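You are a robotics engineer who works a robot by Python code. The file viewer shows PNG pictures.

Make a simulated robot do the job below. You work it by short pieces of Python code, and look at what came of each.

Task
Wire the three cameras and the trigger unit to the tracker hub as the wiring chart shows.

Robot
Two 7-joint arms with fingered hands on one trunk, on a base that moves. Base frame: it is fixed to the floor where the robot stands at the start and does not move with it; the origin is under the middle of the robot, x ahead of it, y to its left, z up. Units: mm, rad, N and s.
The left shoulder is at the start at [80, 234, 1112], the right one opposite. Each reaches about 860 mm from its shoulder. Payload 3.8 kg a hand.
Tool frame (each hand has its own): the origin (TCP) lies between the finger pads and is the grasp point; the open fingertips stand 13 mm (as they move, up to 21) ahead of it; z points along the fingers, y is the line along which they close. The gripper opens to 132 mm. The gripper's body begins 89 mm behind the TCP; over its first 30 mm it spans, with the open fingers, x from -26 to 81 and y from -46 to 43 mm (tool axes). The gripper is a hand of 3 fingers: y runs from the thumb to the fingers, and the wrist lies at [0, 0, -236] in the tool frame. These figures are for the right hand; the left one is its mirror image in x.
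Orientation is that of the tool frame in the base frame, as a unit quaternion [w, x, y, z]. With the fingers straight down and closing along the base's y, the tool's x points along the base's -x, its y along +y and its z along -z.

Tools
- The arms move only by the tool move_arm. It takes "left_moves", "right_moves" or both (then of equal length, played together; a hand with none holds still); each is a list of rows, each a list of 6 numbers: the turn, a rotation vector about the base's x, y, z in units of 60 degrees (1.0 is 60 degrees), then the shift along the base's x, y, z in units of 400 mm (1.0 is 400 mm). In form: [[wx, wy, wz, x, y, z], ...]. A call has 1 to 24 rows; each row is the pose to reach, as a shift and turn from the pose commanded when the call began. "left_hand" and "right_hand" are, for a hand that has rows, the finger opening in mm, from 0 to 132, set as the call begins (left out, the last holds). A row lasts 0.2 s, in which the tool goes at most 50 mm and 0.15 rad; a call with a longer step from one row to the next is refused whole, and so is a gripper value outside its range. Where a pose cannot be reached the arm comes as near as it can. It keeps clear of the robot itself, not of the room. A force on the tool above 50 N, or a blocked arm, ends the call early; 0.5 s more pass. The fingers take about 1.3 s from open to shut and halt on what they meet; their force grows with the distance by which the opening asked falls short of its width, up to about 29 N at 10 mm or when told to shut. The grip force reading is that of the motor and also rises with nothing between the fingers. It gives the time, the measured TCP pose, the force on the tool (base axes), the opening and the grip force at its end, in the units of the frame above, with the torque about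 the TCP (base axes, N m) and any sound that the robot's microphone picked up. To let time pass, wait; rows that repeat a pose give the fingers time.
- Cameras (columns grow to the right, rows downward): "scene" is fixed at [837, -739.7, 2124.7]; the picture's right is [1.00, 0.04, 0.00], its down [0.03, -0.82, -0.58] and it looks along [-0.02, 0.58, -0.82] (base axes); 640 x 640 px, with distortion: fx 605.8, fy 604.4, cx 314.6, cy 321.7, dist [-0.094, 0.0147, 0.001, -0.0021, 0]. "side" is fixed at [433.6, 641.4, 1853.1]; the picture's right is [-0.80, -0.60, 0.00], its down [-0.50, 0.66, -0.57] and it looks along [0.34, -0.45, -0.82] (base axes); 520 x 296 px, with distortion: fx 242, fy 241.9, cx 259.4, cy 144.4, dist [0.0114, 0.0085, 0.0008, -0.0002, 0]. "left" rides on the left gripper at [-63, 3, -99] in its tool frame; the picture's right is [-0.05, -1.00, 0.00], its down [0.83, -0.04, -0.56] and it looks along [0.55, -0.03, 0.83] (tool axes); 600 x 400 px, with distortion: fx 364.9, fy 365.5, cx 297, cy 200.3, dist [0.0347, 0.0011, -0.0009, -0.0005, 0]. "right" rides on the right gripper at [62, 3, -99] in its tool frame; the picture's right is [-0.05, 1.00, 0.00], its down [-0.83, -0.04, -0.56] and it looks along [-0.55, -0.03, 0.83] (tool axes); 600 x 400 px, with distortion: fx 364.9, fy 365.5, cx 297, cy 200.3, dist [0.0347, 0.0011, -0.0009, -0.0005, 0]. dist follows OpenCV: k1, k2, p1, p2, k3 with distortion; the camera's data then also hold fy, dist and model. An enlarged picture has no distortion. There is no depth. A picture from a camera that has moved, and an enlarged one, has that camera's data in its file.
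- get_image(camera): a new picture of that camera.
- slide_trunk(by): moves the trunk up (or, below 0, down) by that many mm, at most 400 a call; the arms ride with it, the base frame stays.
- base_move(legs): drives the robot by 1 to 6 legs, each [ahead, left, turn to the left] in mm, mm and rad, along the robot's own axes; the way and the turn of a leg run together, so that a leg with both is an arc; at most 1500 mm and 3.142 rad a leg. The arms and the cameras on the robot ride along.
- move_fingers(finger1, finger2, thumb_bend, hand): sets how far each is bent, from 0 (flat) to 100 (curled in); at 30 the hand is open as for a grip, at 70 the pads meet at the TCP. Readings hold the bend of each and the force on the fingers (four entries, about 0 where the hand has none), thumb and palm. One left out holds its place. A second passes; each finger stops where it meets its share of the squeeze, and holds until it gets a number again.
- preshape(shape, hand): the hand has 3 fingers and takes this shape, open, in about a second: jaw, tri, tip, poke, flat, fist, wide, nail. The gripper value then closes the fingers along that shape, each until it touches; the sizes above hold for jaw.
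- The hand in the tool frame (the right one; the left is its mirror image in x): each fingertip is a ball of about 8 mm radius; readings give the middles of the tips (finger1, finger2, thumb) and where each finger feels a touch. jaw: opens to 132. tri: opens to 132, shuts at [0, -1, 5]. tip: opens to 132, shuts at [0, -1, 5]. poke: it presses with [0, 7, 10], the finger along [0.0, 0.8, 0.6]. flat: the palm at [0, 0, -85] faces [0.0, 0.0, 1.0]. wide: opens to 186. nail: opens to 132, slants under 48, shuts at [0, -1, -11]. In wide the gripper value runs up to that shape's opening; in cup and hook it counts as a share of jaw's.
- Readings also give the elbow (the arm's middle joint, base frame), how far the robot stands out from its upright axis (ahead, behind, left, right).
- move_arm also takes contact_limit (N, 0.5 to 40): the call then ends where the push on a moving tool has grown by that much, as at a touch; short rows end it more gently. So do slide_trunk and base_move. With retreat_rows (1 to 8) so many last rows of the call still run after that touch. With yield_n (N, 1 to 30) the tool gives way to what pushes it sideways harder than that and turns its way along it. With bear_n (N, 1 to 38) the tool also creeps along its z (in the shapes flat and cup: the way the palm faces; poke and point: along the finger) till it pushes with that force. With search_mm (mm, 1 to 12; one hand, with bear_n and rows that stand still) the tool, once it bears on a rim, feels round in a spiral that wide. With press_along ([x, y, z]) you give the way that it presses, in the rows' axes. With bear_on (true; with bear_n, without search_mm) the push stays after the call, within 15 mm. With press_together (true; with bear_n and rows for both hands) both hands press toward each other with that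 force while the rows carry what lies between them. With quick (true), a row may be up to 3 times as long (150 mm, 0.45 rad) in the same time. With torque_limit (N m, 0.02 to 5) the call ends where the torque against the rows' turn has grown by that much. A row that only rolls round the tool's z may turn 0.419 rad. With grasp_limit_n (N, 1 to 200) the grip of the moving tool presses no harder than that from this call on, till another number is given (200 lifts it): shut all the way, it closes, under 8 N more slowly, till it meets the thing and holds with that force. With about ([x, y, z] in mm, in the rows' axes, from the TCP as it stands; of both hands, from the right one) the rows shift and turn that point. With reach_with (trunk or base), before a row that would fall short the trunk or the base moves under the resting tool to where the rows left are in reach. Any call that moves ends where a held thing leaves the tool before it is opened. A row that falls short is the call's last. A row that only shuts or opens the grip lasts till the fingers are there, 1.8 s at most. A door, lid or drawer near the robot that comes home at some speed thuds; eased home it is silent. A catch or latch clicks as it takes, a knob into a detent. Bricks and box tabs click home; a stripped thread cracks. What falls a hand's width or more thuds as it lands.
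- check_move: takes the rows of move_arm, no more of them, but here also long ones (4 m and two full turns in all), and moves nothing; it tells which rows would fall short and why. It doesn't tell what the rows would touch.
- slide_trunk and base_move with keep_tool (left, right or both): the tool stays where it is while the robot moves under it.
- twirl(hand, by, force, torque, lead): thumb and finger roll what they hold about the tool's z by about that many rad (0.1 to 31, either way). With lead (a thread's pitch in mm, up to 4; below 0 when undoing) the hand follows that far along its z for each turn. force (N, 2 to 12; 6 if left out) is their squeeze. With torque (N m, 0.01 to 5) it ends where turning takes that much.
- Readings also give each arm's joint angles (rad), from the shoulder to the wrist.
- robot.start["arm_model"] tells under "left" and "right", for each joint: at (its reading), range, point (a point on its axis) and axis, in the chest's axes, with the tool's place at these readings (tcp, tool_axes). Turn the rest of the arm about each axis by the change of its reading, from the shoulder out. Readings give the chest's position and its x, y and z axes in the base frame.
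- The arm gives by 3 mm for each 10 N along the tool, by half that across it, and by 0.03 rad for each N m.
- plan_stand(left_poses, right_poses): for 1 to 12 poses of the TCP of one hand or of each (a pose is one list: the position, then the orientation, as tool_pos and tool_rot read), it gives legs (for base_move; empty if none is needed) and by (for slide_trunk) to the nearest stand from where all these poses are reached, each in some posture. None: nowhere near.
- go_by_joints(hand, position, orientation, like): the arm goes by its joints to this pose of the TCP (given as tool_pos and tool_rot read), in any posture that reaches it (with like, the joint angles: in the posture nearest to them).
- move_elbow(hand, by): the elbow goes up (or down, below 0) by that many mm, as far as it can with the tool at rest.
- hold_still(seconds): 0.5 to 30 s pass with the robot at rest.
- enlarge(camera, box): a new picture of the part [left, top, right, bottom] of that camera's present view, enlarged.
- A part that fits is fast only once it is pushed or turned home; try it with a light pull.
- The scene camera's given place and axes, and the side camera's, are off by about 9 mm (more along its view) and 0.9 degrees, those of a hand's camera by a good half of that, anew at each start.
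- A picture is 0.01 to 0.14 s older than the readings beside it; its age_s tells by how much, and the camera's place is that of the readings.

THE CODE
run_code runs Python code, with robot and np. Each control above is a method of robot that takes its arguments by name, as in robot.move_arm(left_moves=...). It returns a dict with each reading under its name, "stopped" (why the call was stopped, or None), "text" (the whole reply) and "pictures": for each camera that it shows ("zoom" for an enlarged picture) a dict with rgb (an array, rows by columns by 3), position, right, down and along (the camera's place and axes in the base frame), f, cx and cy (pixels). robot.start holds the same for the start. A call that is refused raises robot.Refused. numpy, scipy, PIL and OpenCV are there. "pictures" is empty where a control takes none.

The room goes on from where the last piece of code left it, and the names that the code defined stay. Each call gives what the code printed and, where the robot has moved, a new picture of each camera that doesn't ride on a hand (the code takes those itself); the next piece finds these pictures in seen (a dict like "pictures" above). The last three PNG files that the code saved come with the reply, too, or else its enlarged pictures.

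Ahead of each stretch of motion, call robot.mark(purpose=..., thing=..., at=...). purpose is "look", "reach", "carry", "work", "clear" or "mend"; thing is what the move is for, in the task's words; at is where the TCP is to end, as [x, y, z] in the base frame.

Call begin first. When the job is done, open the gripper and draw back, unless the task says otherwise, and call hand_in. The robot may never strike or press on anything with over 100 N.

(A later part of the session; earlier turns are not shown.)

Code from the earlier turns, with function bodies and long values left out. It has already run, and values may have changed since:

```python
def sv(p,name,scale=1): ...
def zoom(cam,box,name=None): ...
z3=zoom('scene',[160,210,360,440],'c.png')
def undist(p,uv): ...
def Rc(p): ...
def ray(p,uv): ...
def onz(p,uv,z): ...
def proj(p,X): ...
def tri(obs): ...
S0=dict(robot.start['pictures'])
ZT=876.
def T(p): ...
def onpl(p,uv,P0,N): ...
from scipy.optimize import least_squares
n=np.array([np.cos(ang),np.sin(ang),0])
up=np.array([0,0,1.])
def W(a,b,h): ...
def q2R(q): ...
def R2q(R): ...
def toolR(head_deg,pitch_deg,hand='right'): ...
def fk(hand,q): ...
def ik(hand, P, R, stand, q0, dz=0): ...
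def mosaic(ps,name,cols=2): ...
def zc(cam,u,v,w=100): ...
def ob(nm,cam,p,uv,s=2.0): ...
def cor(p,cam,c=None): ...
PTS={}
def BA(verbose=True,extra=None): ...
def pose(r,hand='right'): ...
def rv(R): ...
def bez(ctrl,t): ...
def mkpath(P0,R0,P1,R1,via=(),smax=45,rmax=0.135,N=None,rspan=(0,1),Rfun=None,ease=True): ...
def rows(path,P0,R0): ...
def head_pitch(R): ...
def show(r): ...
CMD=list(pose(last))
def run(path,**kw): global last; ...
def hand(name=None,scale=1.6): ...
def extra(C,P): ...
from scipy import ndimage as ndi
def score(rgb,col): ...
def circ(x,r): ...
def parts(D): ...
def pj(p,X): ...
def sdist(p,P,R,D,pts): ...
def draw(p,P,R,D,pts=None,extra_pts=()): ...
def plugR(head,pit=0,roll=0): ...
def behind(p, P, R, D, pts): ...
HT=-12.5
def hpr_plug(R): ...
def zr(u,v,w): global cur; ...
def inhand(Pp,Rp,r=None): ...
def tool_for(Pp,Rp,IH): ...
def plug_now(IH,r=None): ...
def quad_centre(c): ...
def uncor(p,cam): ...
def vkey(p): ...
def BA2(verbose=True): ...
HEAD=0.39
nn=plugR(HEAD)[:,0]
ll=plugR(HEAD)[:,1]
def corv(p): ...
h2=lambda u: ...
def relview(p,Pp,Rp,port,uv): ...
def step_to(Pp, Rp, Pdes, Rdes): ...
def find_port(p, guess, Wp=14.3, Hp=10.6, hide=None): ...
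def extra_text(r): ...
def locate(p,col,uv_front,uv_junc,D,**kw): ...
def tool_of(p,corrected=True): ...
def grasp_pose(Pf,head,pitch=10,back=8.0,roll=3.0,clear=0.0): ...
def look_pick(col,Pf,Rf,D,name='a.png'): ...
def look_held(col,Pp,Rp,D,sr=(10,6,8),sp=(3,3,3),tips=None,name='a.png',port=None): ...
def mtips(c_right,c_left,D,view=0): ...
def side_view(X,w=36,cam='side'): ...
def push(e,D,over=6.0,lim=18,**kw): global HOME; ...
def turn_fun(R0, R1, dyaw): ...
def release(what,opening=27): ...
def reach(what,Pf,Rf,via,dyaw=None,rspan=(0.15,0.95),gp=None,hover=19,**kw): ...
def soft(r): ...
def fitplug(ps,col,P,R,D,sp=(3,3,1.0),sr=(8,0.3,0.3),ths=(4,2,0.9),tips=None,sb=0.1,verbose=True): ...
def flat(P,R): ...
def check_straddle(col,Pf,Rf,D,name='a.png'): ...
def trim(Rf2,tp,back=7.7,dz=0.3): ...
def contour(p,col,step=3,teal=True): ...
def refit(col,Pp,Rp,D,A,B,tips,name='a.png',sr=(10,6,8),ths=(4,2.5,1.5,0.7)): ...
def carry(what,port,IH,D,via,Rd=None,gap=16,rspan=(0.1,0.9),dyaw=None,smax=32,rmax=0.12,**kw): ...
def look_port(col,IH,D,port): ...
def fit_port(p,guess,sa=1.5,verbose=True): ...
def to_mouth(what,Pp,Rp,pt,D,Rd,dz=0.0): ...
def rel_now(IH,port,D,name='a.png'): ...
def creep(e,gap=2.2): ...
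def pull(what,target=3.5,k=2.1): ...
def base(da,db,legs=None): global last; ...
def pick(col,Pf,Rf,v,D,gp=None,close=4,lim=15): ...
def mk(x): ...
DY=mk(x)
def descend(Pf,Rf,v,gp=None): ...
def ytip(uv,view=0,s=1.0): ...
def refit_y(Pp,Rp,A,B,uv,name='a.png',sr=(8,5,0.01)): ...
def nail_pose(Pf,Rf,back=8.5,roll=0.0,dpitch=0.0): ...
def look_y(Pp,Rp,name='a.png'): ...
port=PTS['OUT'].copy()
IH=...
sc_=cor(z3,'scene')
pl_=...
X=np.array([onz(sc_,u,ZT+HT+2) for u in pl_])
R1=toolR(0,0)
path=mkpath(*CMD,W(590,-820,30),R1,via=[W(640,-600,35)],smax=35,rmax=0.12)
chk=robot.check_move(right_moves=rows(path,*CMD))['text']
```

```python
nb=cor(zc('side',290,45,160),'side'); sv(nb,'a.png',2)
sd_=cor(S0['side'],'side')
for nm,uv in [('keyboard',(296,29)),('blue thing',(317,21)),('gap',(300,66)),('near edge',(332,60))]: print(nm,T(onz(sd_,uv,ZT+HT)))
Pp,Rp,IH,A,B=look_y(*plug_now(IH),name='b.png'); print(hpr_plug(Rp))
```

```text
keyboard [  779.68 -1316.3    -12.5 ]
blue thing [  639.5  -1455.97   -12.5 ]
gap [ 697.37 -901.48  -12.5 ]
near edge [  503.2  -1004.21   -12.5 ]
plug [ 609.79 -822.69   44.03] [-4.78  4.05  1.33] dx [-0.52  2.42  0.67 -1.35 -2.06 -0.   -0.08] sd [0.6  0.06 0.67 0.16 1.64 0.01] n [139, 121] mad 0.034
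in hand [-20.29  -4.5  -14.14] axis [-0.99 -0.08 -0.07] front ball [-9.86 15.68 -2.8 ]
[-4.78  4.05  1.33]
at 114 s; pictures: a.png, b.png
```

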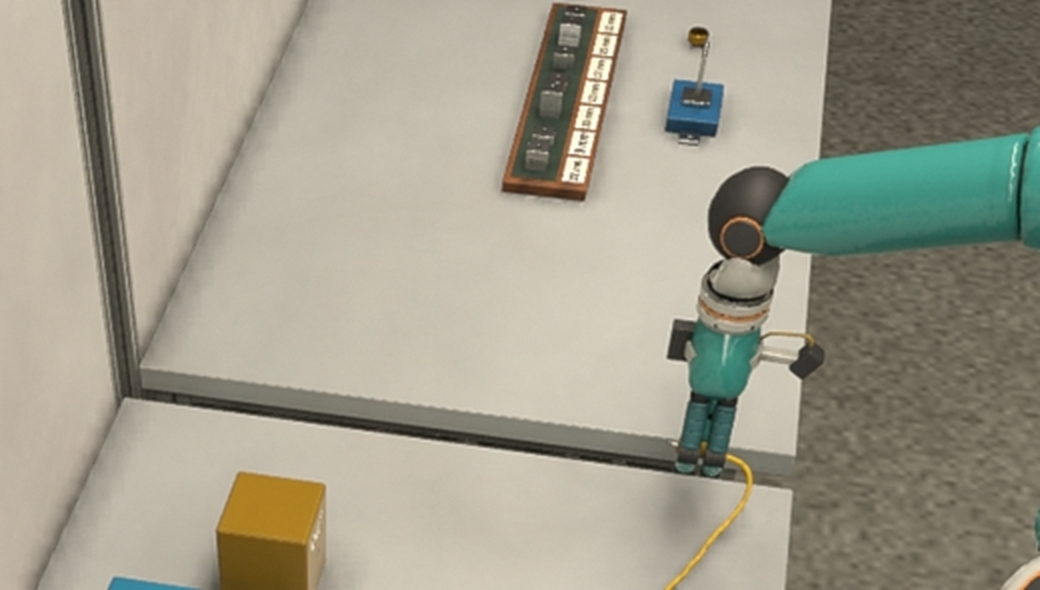

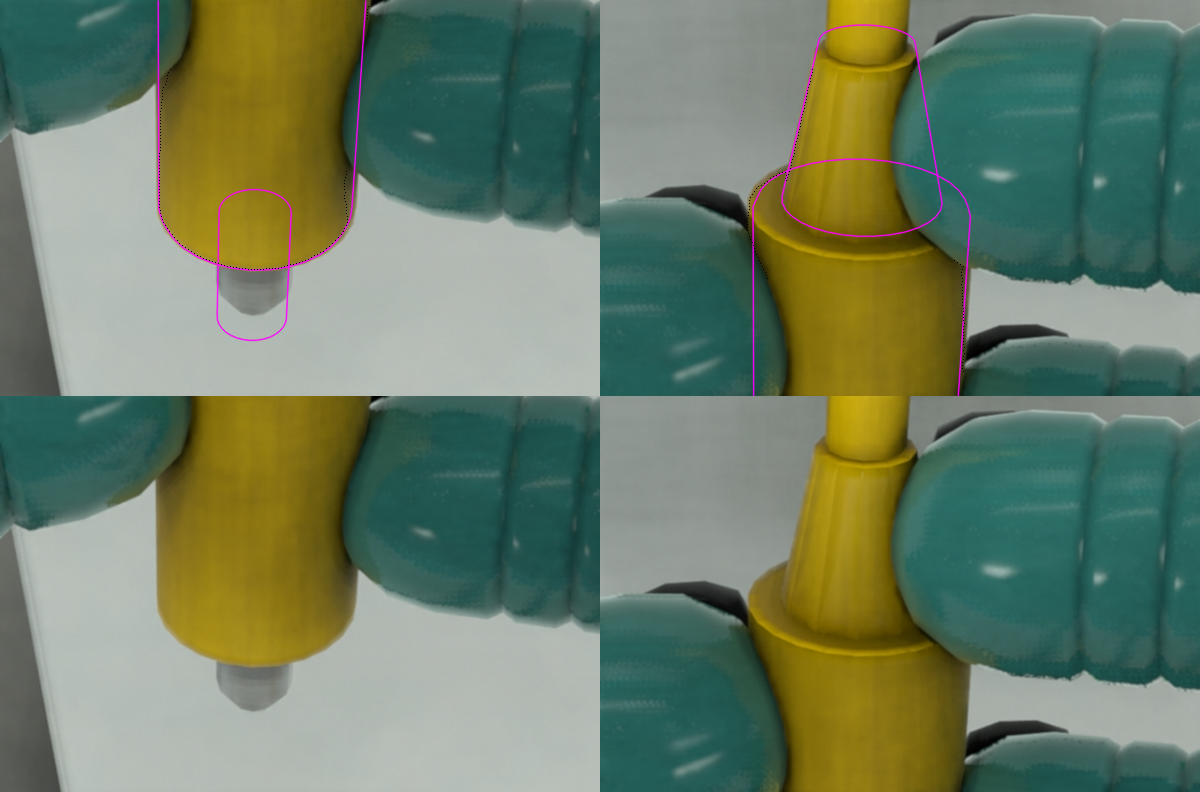

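```python
sc1=cor(S0['scene'],'scene')
cs_=cor(zc('scene',590,510,70),'scene'); cd_=cor(zc('side',230,62,36),'side')
mosaic([cs_,cd_],'a.png')
X,e_=tri([(sc1,(599,516)),(nb,(141/2,370/2))]); print('neighbour corner',T(X),e_)
X,e_=tri([(sc1,(583,491)),(nb,(125/2,398/2))]); print('own corner',T(X),e_)
```

```text
neighbour corner [1152.54 -907.28  -18.82] [2.0, 2.0]
own corner [1149.35 -847.96   -9.84] [0.5, 0.5]
at 114 s; pictures: a.png
```

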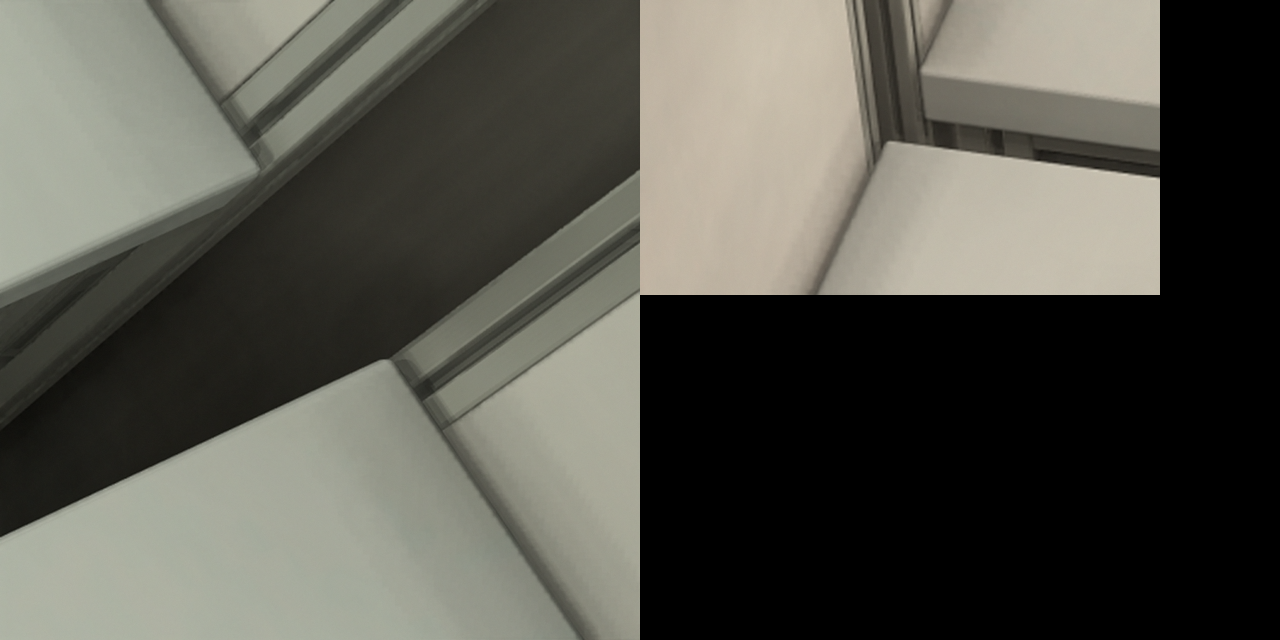

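```python
robot.mark(purpose='mend',thing='yellow lead: draw its far plug clear of the other cords',at=[float(v) for v in W(600,-1070,30)])
base(5,-250)
sv(side_view(W(700,-450,-6),160),'a.png',2.2); sv(side_view(W(740,-400,-6),240,'scene'),'b.png',1.4)
```

```text
t 117.1 stop None | T [  603.25 -1066.67    28.9 ] hpr [ 0.63 -0.04  0.36] F [-0.21 -0.45  0.5 ] M [0.03 0.01 0.01] w 6.1 gf 12.1
   tips [[12.1, 8.8, -11.9], [-12.0, 10.3, -10.9], [0.0, -14.0, -12.0]] ff [5.4, 5.6, 0.1, 0.1, 11.1, 0.0] q [1.323, 2.187, -1.335, 1.672, 2.03, -1.216, -1.792] elb [ 332. -982.  357.]
   right_touch [[8.9, 3.7, -10.0], [-11.0, 4.8, -9.4], [-1.0, -8.1, -10.5]]
stand [ 269.85 -446.81] -0.02740636840076591
at 117 s; pictures: scene, side, a.png, b.png
```

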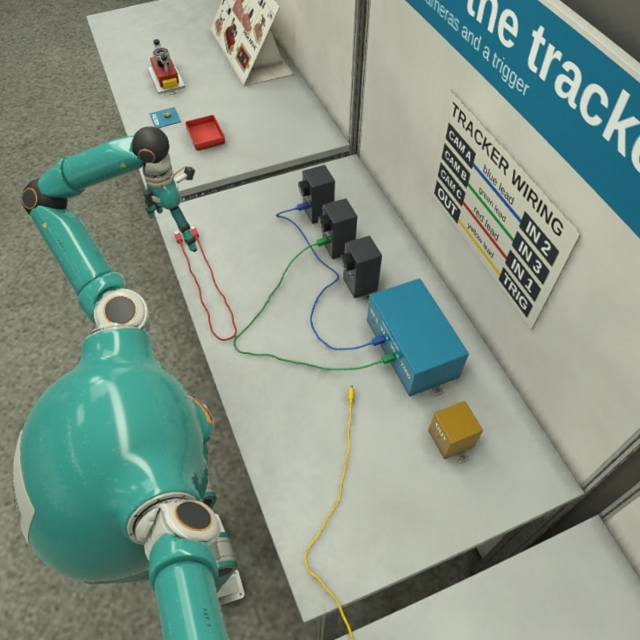

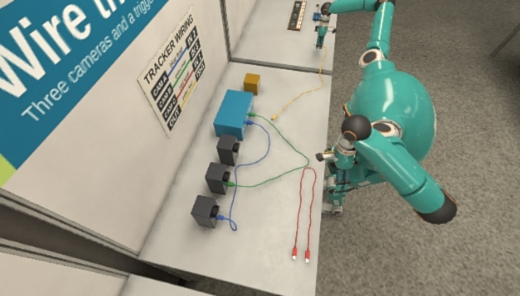

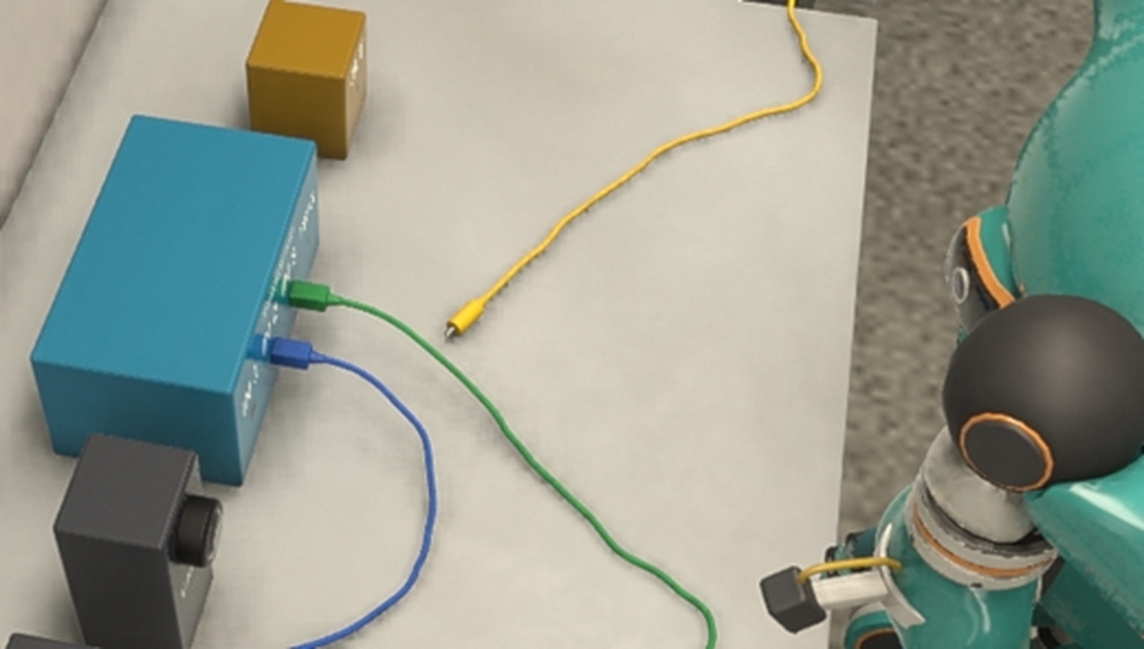

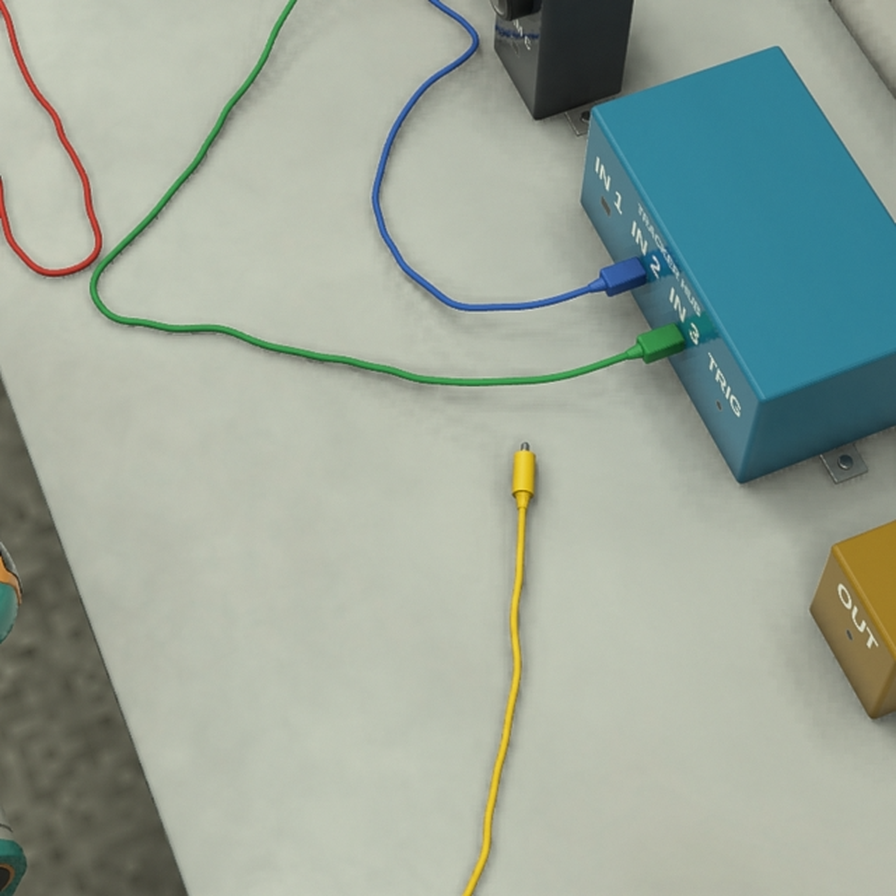

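```python
Pp,Rp,IH=refit_y(Pp,Rp,A,B,(254,315),'b.png'); print(hpr_plug(Rp),IH[1][:,0])
r=carry('yellow lead plug to OUT',port,IH,DY,[W(720,-1020,150),W(800,-760,110)],Rd=plugR(HEAD),rspan=(0,0.9),smax=38,gap=16)
if r:
    Pp,Rp,IH,A,B=look_y(*plug_now(IH),name='a.png'); C=zr(285,290,100)
    mosaic([C,side_view(port-n*15,30),side_view(port-n*15,40,'scene')['rgb'][120:516,:600],hand()],'b.png')
```

```text
plug [ 609.51 -822.58   44.01] [-4.57  1.61 -0.01] dx [-0.29  0.09  0.    0.21  2.44 -0.   -0.06] sd [0.62 0.04 0.76 0.12 0.94 0.01] n [137, 111] mad 0.047
in hand [-20.01  -4.38 -14.11] front ball [-10.16  18.65 -19.22]
[-4.57  1.61 -0.01] [-1.   -0.08 -0.03]
end [ 856.24 -623.17   17.4 ] [ 5.  -1.8  0.1]
16 [[615.0, -1061.0, 40.0], [640.0, -1044.0, 62.0], [663.0, -1020.0, 79.0], [685.0, -991.0, 90.0], [704.0, -959.0, 97.0], [722.0, -926.0, 100.0], [738.0, -892.0, 100.0], [752.0, -857.0, 98.0], [765.0, -822.0, 93.0], [776.0, -787.0, 86.0], [788.0, -752.0, 77.0], [798.0, -717.0, 66.0], [810.0, -684.0, 53.0], [823.0, -652.0, 38.0], [844.0, -626.0, 22.0], [856.0, -623.0, 17.0]]
t 121.2 stop None | T [ 853.77 -620.75   17.3 ] hpr [ 4.99 -1.61  0.19] F [-0.43  0.75 -0.4 ] M [-0.03  0.01 -0.02] w 5.2 gf 8.7
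   tips [[12.1, 9.2, -9.5], [-11.8, 11.6, -10.4], [0.0, -14.0, -12.0]] ff [5.1, 3.9, 0.0, 0.0, 8.8, 0.0] q [1.759, 0.923, -1.079, 1.386, 1.534, -1.709, -0.81] elb [ 642. -825.  221.]
   right_touch [[8.7, 4.0, -9.6], [-10.6, 5.5, -8.7], [0.3, -8.5, -10.2]]
plug [ 875.88 -623.44   30.65] [1.12 2.04 0.12] dx [ 1.4  -0.07 -0.18  0.76 -1.84  0.   -0.1 ] sd [0.66 0.05 0.73 0.17 1.99 0.01] n [135, 102] mad 0.098
in hand [-20.6   -4.26 -13.27] axis [-1.   -0.07 -0.07] front ball [-9.82 15.63 -1.59]
at 121 s; pictures: scene, side, a.png, b.png
```

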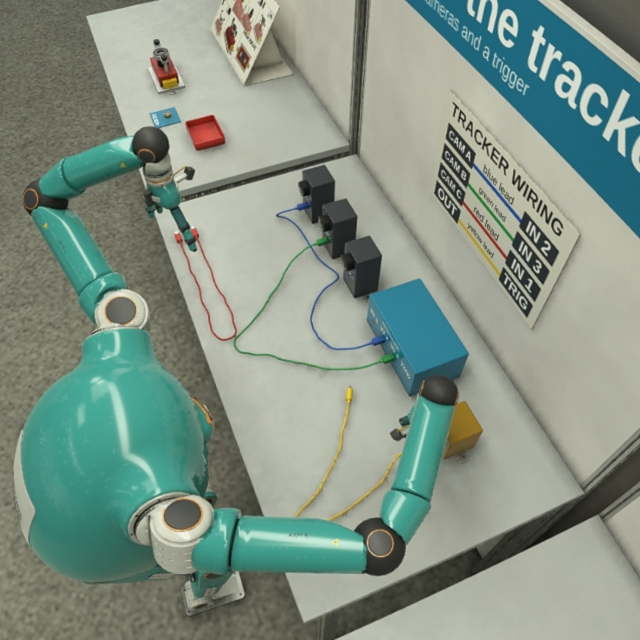

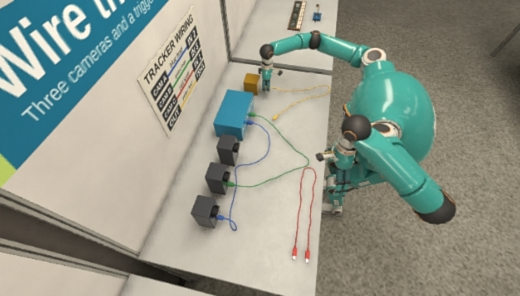

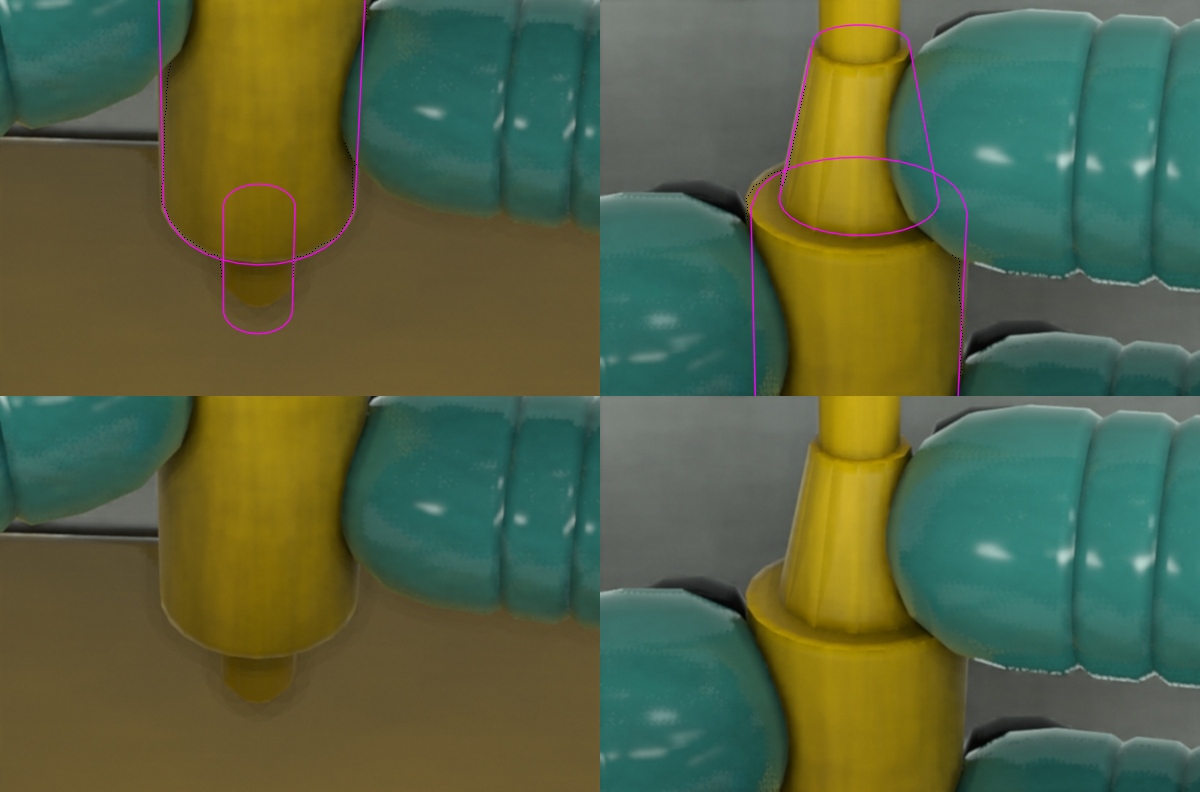

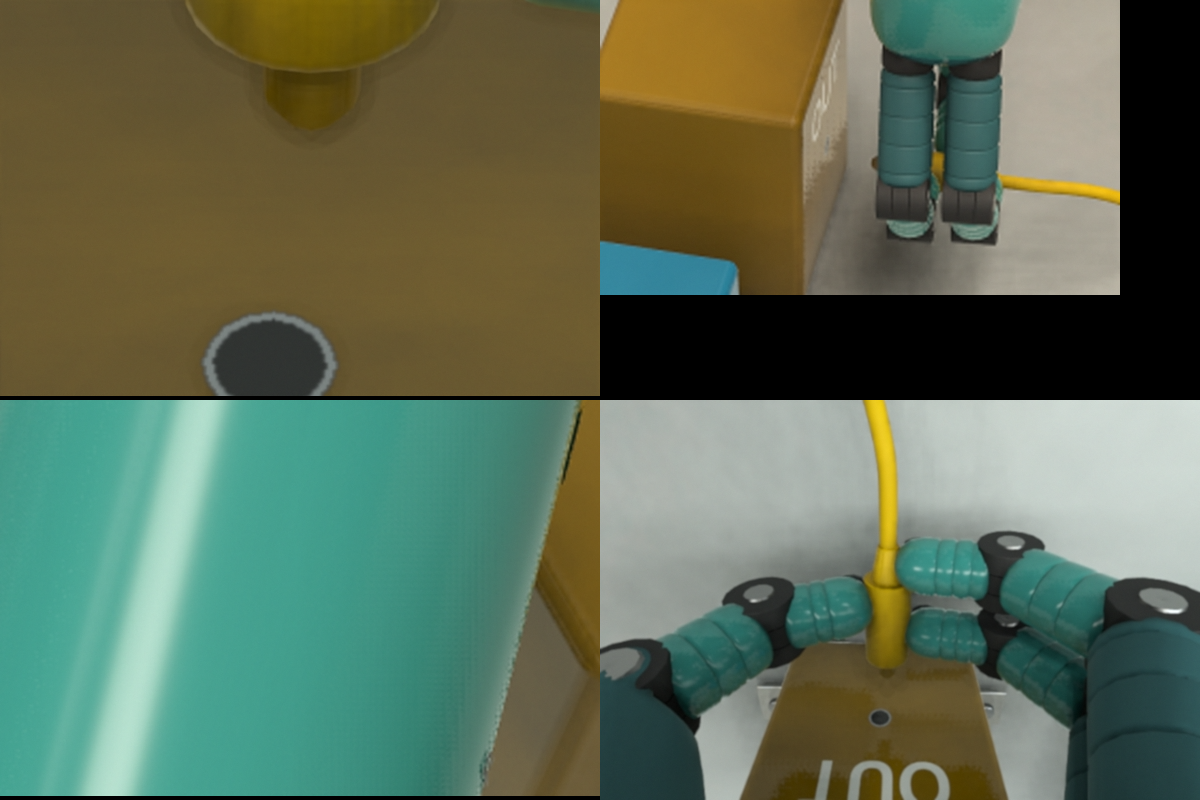

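```python
Pp,Rp,IH=refit_y(Pp,Rp,A,B,(258,307),'c.png')
def fit_round(p,guess,R=3.1):
    g=ndi.gaussian_filter(np.asarray(p['rgb'],float).min(2),1.0); th=np.linspace(0,2*np.pi,48,endpoint=False)
    def val(c,r):
        uv=pj(p,c+np.outer(r*np.cos(th),ll)+np.outer(r*np.sin(th),up)); return ndi.map_coordinates(g,[uv[:,1],uv[:,0]],order=1,mode='nearest')
    def sc(c,r):
        m=val(c,r); return np.clip(np.minimum(m-val(c,r-0.6),m-val(c,r+0.6)),0,None).mean()
    b=max((sc(guess+a*ll+z*up,R),a,z,R) for a in np.arange(-5,5.1,.2) for z in np.arange(-5,5.1,.2))
    b=max((sc(guess+a*ll+z*up,r),a,z,r) for a in b[1]+np.arange(-.2,.21,.04) for z in b[2]+np.arange(-.28,.29,.04) for r in np.arange(R-.3,R+.31,.03))
    print('round port',np.round(b,2)); return guess+b[1]*ll+b[2]*up,b[3]
C=zr(283,297,110); pt,rad=fit_round(C,port)
print('tip rel port',(Pp+Rp[:,0]*DY['Lm']-pt)@plugR(HEAD))
SD=side_view(port-n*12,18)
def shifted(p,X,uv):
    q=dict(p); d=np.array(uv)-pj(p,X)[0]; q['cx']+=d[0]; q['cy']+=d[1]; return q
sv(SD,'a.png',2); sv({'rgb':draw(C,Pp,Rp,DY,extra_pts=[pt])},'b.png')
```

```text
plug [ 876.13 -623.41   29.95] [ 1.24 -0.63 -0.  ] dx [ 0.23  0.02 -0.71  0.13  2.68 -0.   -0.05] sd [0.69 0.04 0.84 0.13 1.11 0.01] n [127, 95] mad 0.1
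in hand [-20.88  -4.26 -12.57] front ball [-10.47  18.71 -17.69]
round port [36.31  0.8   1.64  3.34]
tip rel port [-16.85   1.7   -2.66]
at 121 s; pictures: c.png, a.png, b.png
```

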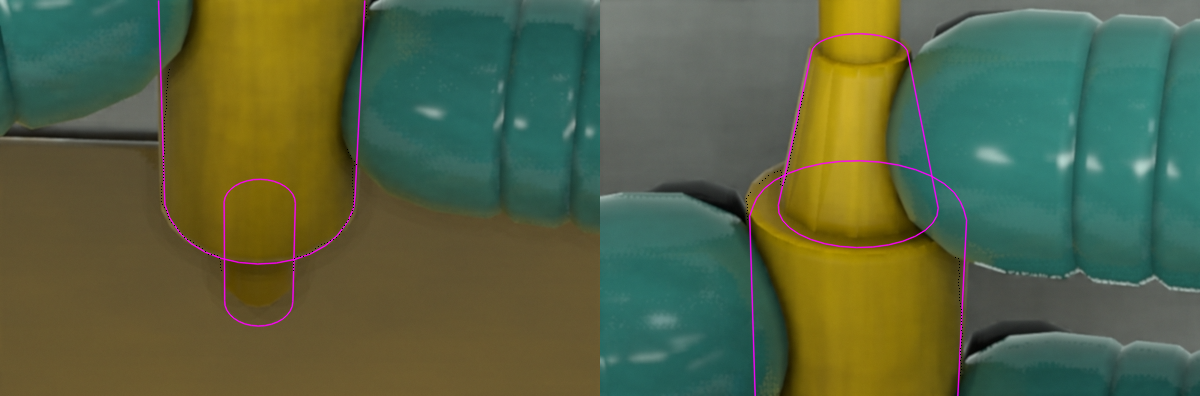

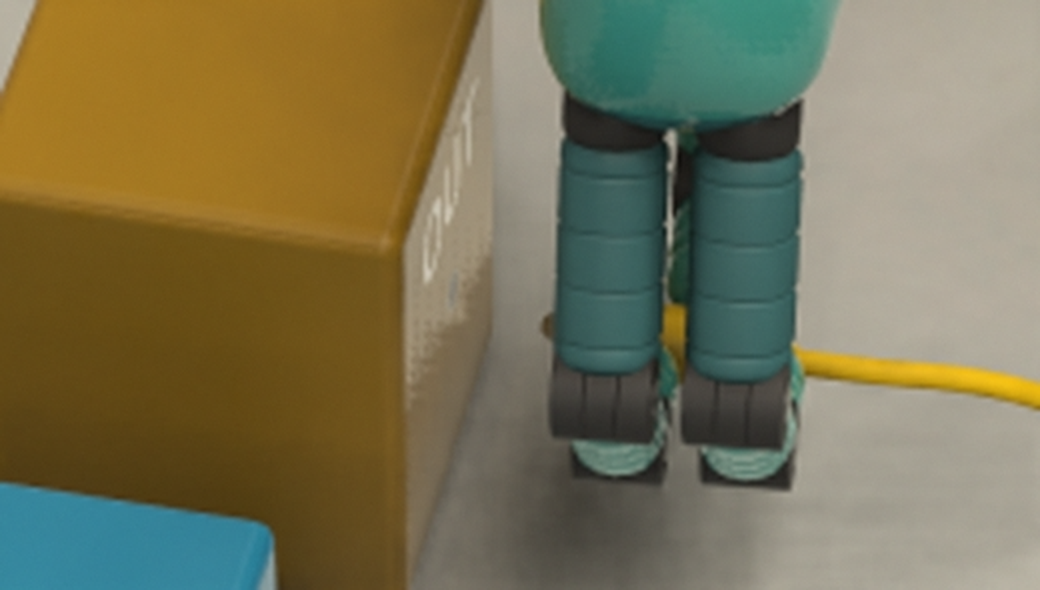

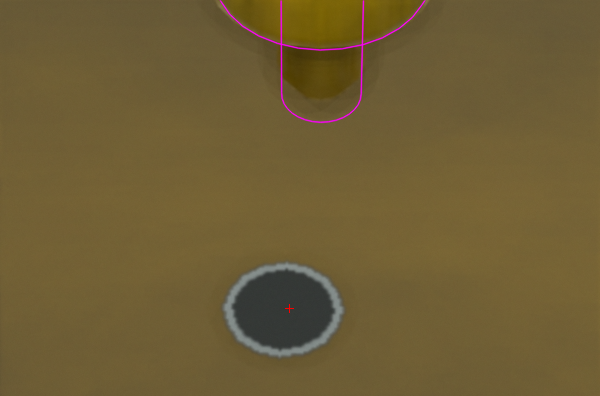

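```python
pt,rad=fit_round(C,port,3.4); pt,rad=fit_round(C,pt,rad)
def joint(C,tip,pt,SD,uv_tip,uv_port):
    # slide the port along its line of sight so that the side view agrees too
    d=pt-C['position']; d/=np.linalg.norm(d)
    def res(x):
        q=pt+d*x[0]; sc=SD['f']/np.linalg.norm(q-SD['position'])
        return np.r_[((pj(SD,tip+nn*x[1])[0]-pj(SD,q)[0])-(np.array(uv_tip)-np.array(uv_port)))/sc/0.5,x[0]/2.5,x[1]/0.7]
    s=least_squares(res,np.zeros(2)); print('slide',s.x,'res',s.fun); return pt+d*s.x[0]
tip=Pp+Rp[:,0]*DY['Lm']; print((tip-pt)@plugR(HEAD))
pt2=joint(C,tip,pt,SD,(541/2,325/2),(454/2,290/2)); print((tip-pt2)@plugR(HEAD),T(pt2))
Aimg=hand(); Ac=cor(Aimg,'right')
print('bottom edge below port',T(onpl(A,(80,140),pt,nn))[2]-T(pt)[2],T(onpl(A,(80,140),pt2,nn))[2]-T(pt2)[2])
```

```text
round port [74.89  0.4   1.68  3.55]
round port [74.89  0.    0.    3.55]
[-16.85   2.1   -2.7 ]
slide [-0.7  -0.29] res [-0.21 -0.56 -0.28 -0.41]
[-16.32   2.09  -3.15] [ 901.96 -625.19   33.  ]
bottom edge below port -41.80132209010469 -41.588446623740765
at 121 s; pictures: none, as the robot has not moved
```

```python
def rel_round(IH,port,name='a.png'):
    C=zr(288,272,110); Pt,Rt=tool_of(C); Pp,Rp=Pt+Rt@IH[0],Rt@IH[1]
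    pt,rad=fit_round(C,port,3.55); e=(Pp+Rp[:,0]*DY['Lm']-pt)@plugR(HEAD); print('tip rel port',e,hpr_plug(Rp))
    SD=side_view(port-n*8,18); mosaic([draw(C,Pp,Rp,DY,extra_pts=[pt]),SD],name)
    return e,Pp,Rp,pt,C,SD
to_mouth('yellow lead plug into OUT',Pp,Rp,pt2+ll*0.4-up*0.3,DY,plugR(HEAD+1,0,hpr_plug(Rp)[2]))
e,Pp,Rp,pt,C,SD=rel_round(IH,port)
```

```text
t 122.5 stop None | T [ 867.92 -623.47   20.8 ] hpr [ 5.   -1.06  0.04] F [-0.48  0.88 -0.1 ] M [-0.02 -0.   -0.01] w 5.2 gf 8.6
   tips [[12.1, 9.2, -9.5], [-11.8, 11.6, -10.4], [0.0, -14.0, -12.0]] ff [5.1, 4.2, 0.0, 0.0, 9.2, 0.0] q [1.78, 0.901, -1.103, 1.312, 1.532, -1.695, -0.857] elb [ 645. -816.  226.]
   right_touch [[9.4, 4.2, -9.4], [-11.0, 5.2, -8.3], [-0.4, -8.5, -11.3]]
round port [55.23  0.56  0.12  3.61]
tip rel port [-4.12  0.04  1.42] [ 1.31 -0.22 -0.32]
at 122 s; pictures: scene, side, a.png
```

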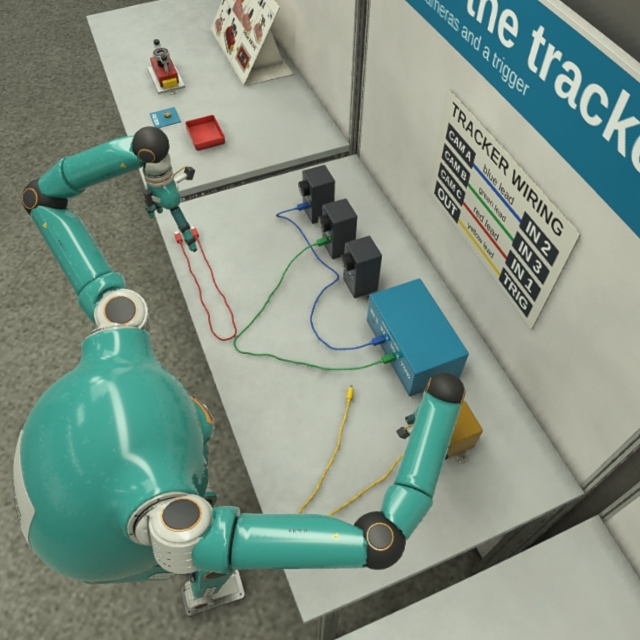

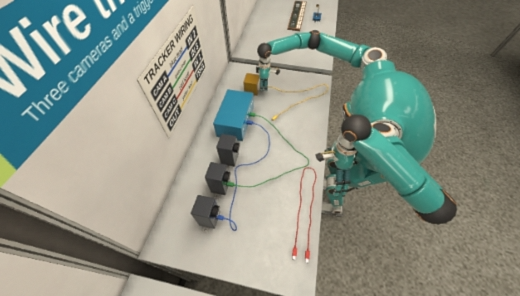

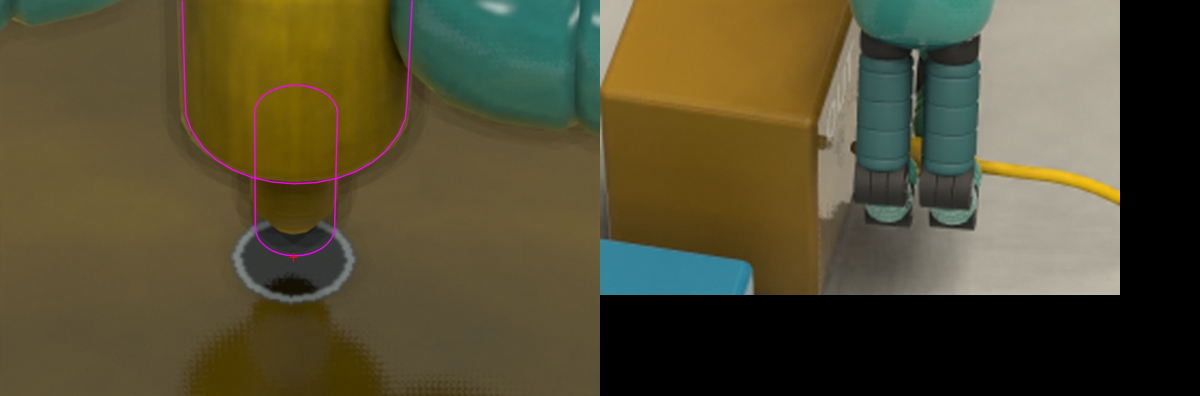

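```python
r=push(np.array([-3.6,0,-0.1]),DY,over=5.5,lim=15)
mosaic([zr(288,245,160),side_view(port-n*8,22)],'a.png')
```

```text
t 124.7 stop None | T [ 882.17 -622.83   20.6 ] hpr [ 5.   -1.31 -0.01] F [-11.91  -1.05  -0.5 ] M [ 0.02 -0.05 -0.01] w 4.7 gf 11.8
   tips [[12.1, 9.2, -9.5], [-11.9, 10.2, -10.5], [0.0, -14.0, -12.0]] ff [10.6, 4.6, 0.1, 0.1, 12.4, 0.0] q [1.799, 0.859, -1.108, 1.216, 1.52, -1.698, -0.909] elb [ 651. -801.  225.]
   right_touch [[8.5, 4.7, -8.3], [-11.0, 4.8, -8.6], [-0.8, -8.3, -11.5]]
   heard snap
['heard: snap']
at 125 s; pictures: scene, side, a.png
```

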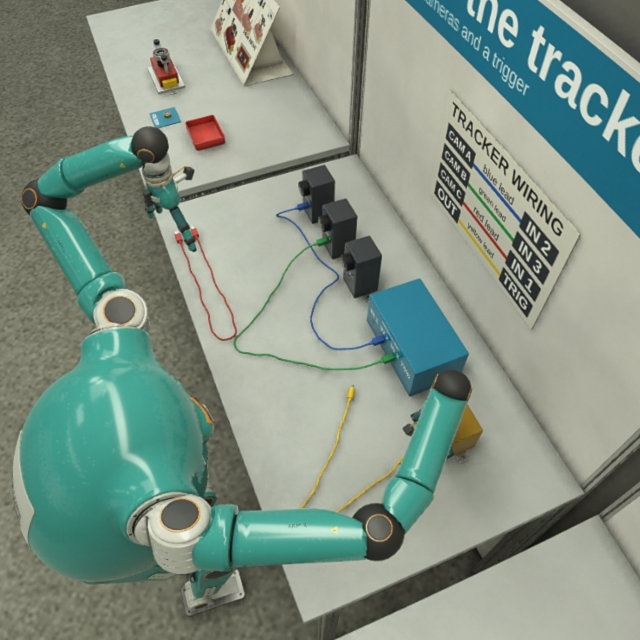

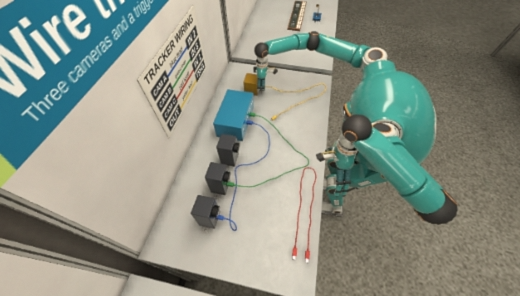

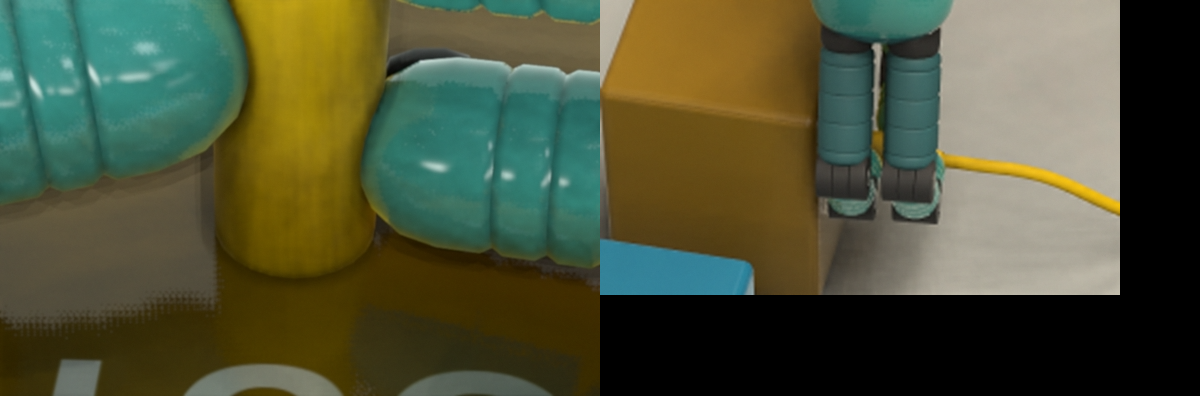

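```python
pull('yellow plug in OUT',target=3.0,k=1.95)
y2v=side_view(W(762,-432,-6),44,'scene')
mosaic([zr(288,245,160),y2v],'a.png')
```

```text
t 125.5 stop None | T [ 881.24 -624.39   21.6 ] hpr [ 5.   -0.94  0.01] F [ 5.42 -0.17 -1.6 ] M [-0.02  0.05 -0.01] w 5.0 gf 11.7
   tips [[12.1, 9.2, -9.5], [-11.9, 10.2, -10.5], [0.0, -14.0, -12.0]] ff [6.2, 5.2, 0.0, 0.0, 11.6, 0.0] q [1.794, 0.871, -1.103, 1.243, 1.52, -1.695, -0.895] elb [ 651. -807.  228.]
   right_touch [[10.2, 4.0, -8.8], [-10.5, 4.9, -9.0], [-0.3, -8.7, -11.4]]
back 7.65027962915586 [] mean [ 4.21  0.46 -0.86]
at 126 s; pictures: scene, side, a.png
```

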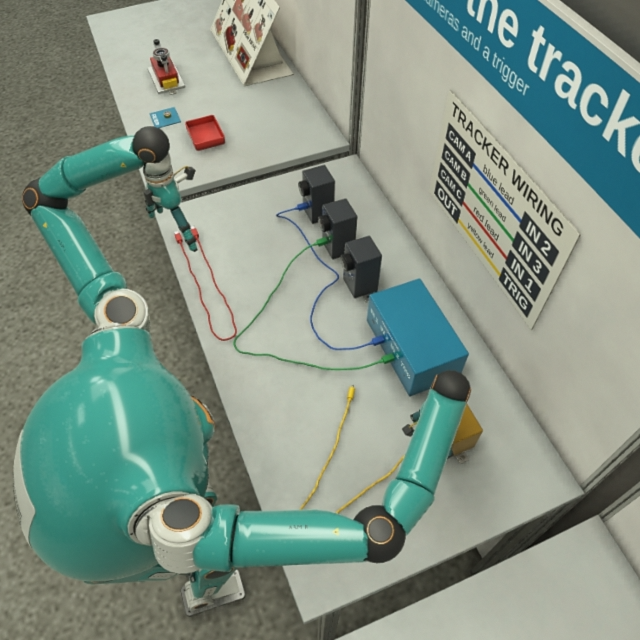

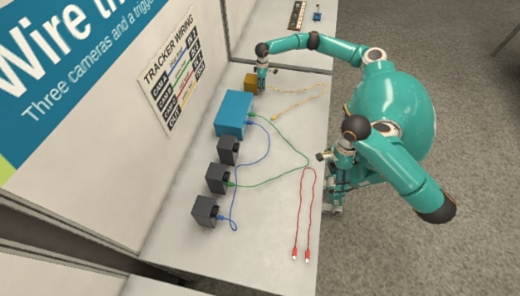

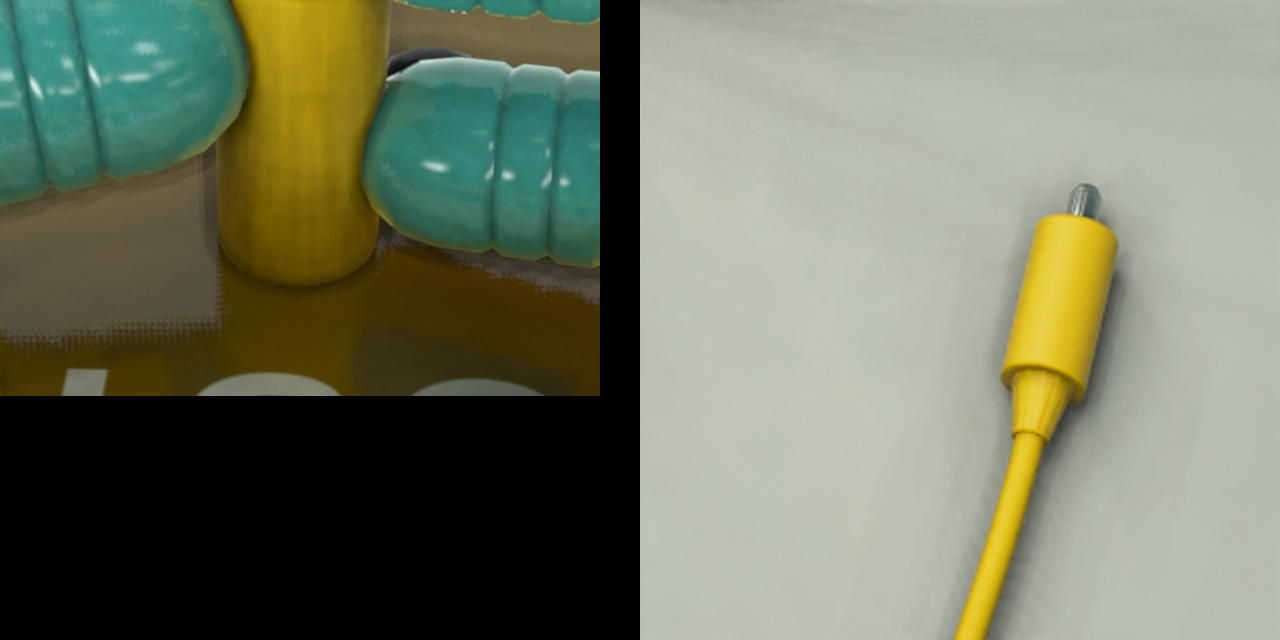

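```python
Pf,Rf,cp=locate(y2v,'yellow',(447,190),(390,438),DY)
Pf,Rf=flat(Pf,Rf)
release('yellow plug in OUT',opening=26)
Pg,Rg=nail_pose(Pf,Rf,8.5,0,0); Ph=Pg.copy(); Ph[2]=ZT+4
robot.mark(purpose='reach',thing='yellow lead, second plug',at=[float(Pg[0]),float(Pg[1]),ZT-18.5])
path=mkpath(*CMD,Ph,Rg,via=[CMD[0]+up*60-n*45,Ph+up*80],smax=40,rspan=(0.15,0.95))
chk=robot.check_move(right_moves=rows(path,*CMD))['text']; print(len(path),chk[:100],[T(p).round() for p,_ in path[:4]])
if chk.startswith('every'):
    run(path+[path[-1]])
    Pf,Rf,v=look_pick('yellow',Pf,Rf,DY)
```

```text
plug [ 786.22 -424.63   -6.49] [54.61  0.02  0.01] dx [-0.19  0.03  0.01 -0.07 -0.02  0.01  0.05] sd [0.19 0.07 0.3  0.21 0.3  0.3 ] n [163] mad 0.029
t 127.3 stop None | T [ 880.46 -623.92   21.1 ] hpr [ 5.11 -1.31 -0.01] F [ 0.53  0.2  -0.4 ] M [-0.01  0.04  0.04] w 24.9 gf 0.1
   tips [[12.3, 21.2, -11.5], [-12.0, 21.5, -11.5], [0.2, -22.4, -12.5]] ff [0.0, 0.0, 0.1, 0.1, 0.0, 0.0] q [1.792, 0.871, -1.103, 1.241, 1.52, -1.696, -0.897] elb [ 650. -807.  225.]
9 every row is in reach
right fingertips at the last pose, as now bent (base frame): [[864.0, -87.0, 8 [array([ 870., -622.,   33.]), array([ 850., -602.,   51.]), array([ 832., -576.,   61.]), array([ 816., -544.,   65.])]
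t 129.5 stop None | T [ 772.18 -439.79    5.6 ] hpr [54.42  0.27 -0.22] F [ 0.61 -0.83 -0.7 ] M [ 0.02 -0.02 -0.01] w 25.2 gf 0.1
   tips [[12.3, 21.2, -11.5], [-12.0, 21.5, -11.5], [0.2, -22.4, -12.5]] ff [0.0, 0.0, 0.0, 0.0, 0.1, 0.1] q [1.831, 0.597, -1.14, 1.543, 1.484, -1.682, -1.197] elb [ 672. -719.  211.]
plug [ 787.34 -424.03   -6.42] [54.52  0.08  0.02] dx [ 1.14 -0.56  0.08 -0.09 -0.08  0.02  0.  ] sd [0.32 0.06 0.43 0.17 0.87 0.99] n [215] mad 0.041
at 130 s; pictures: scene, side, a.png
```

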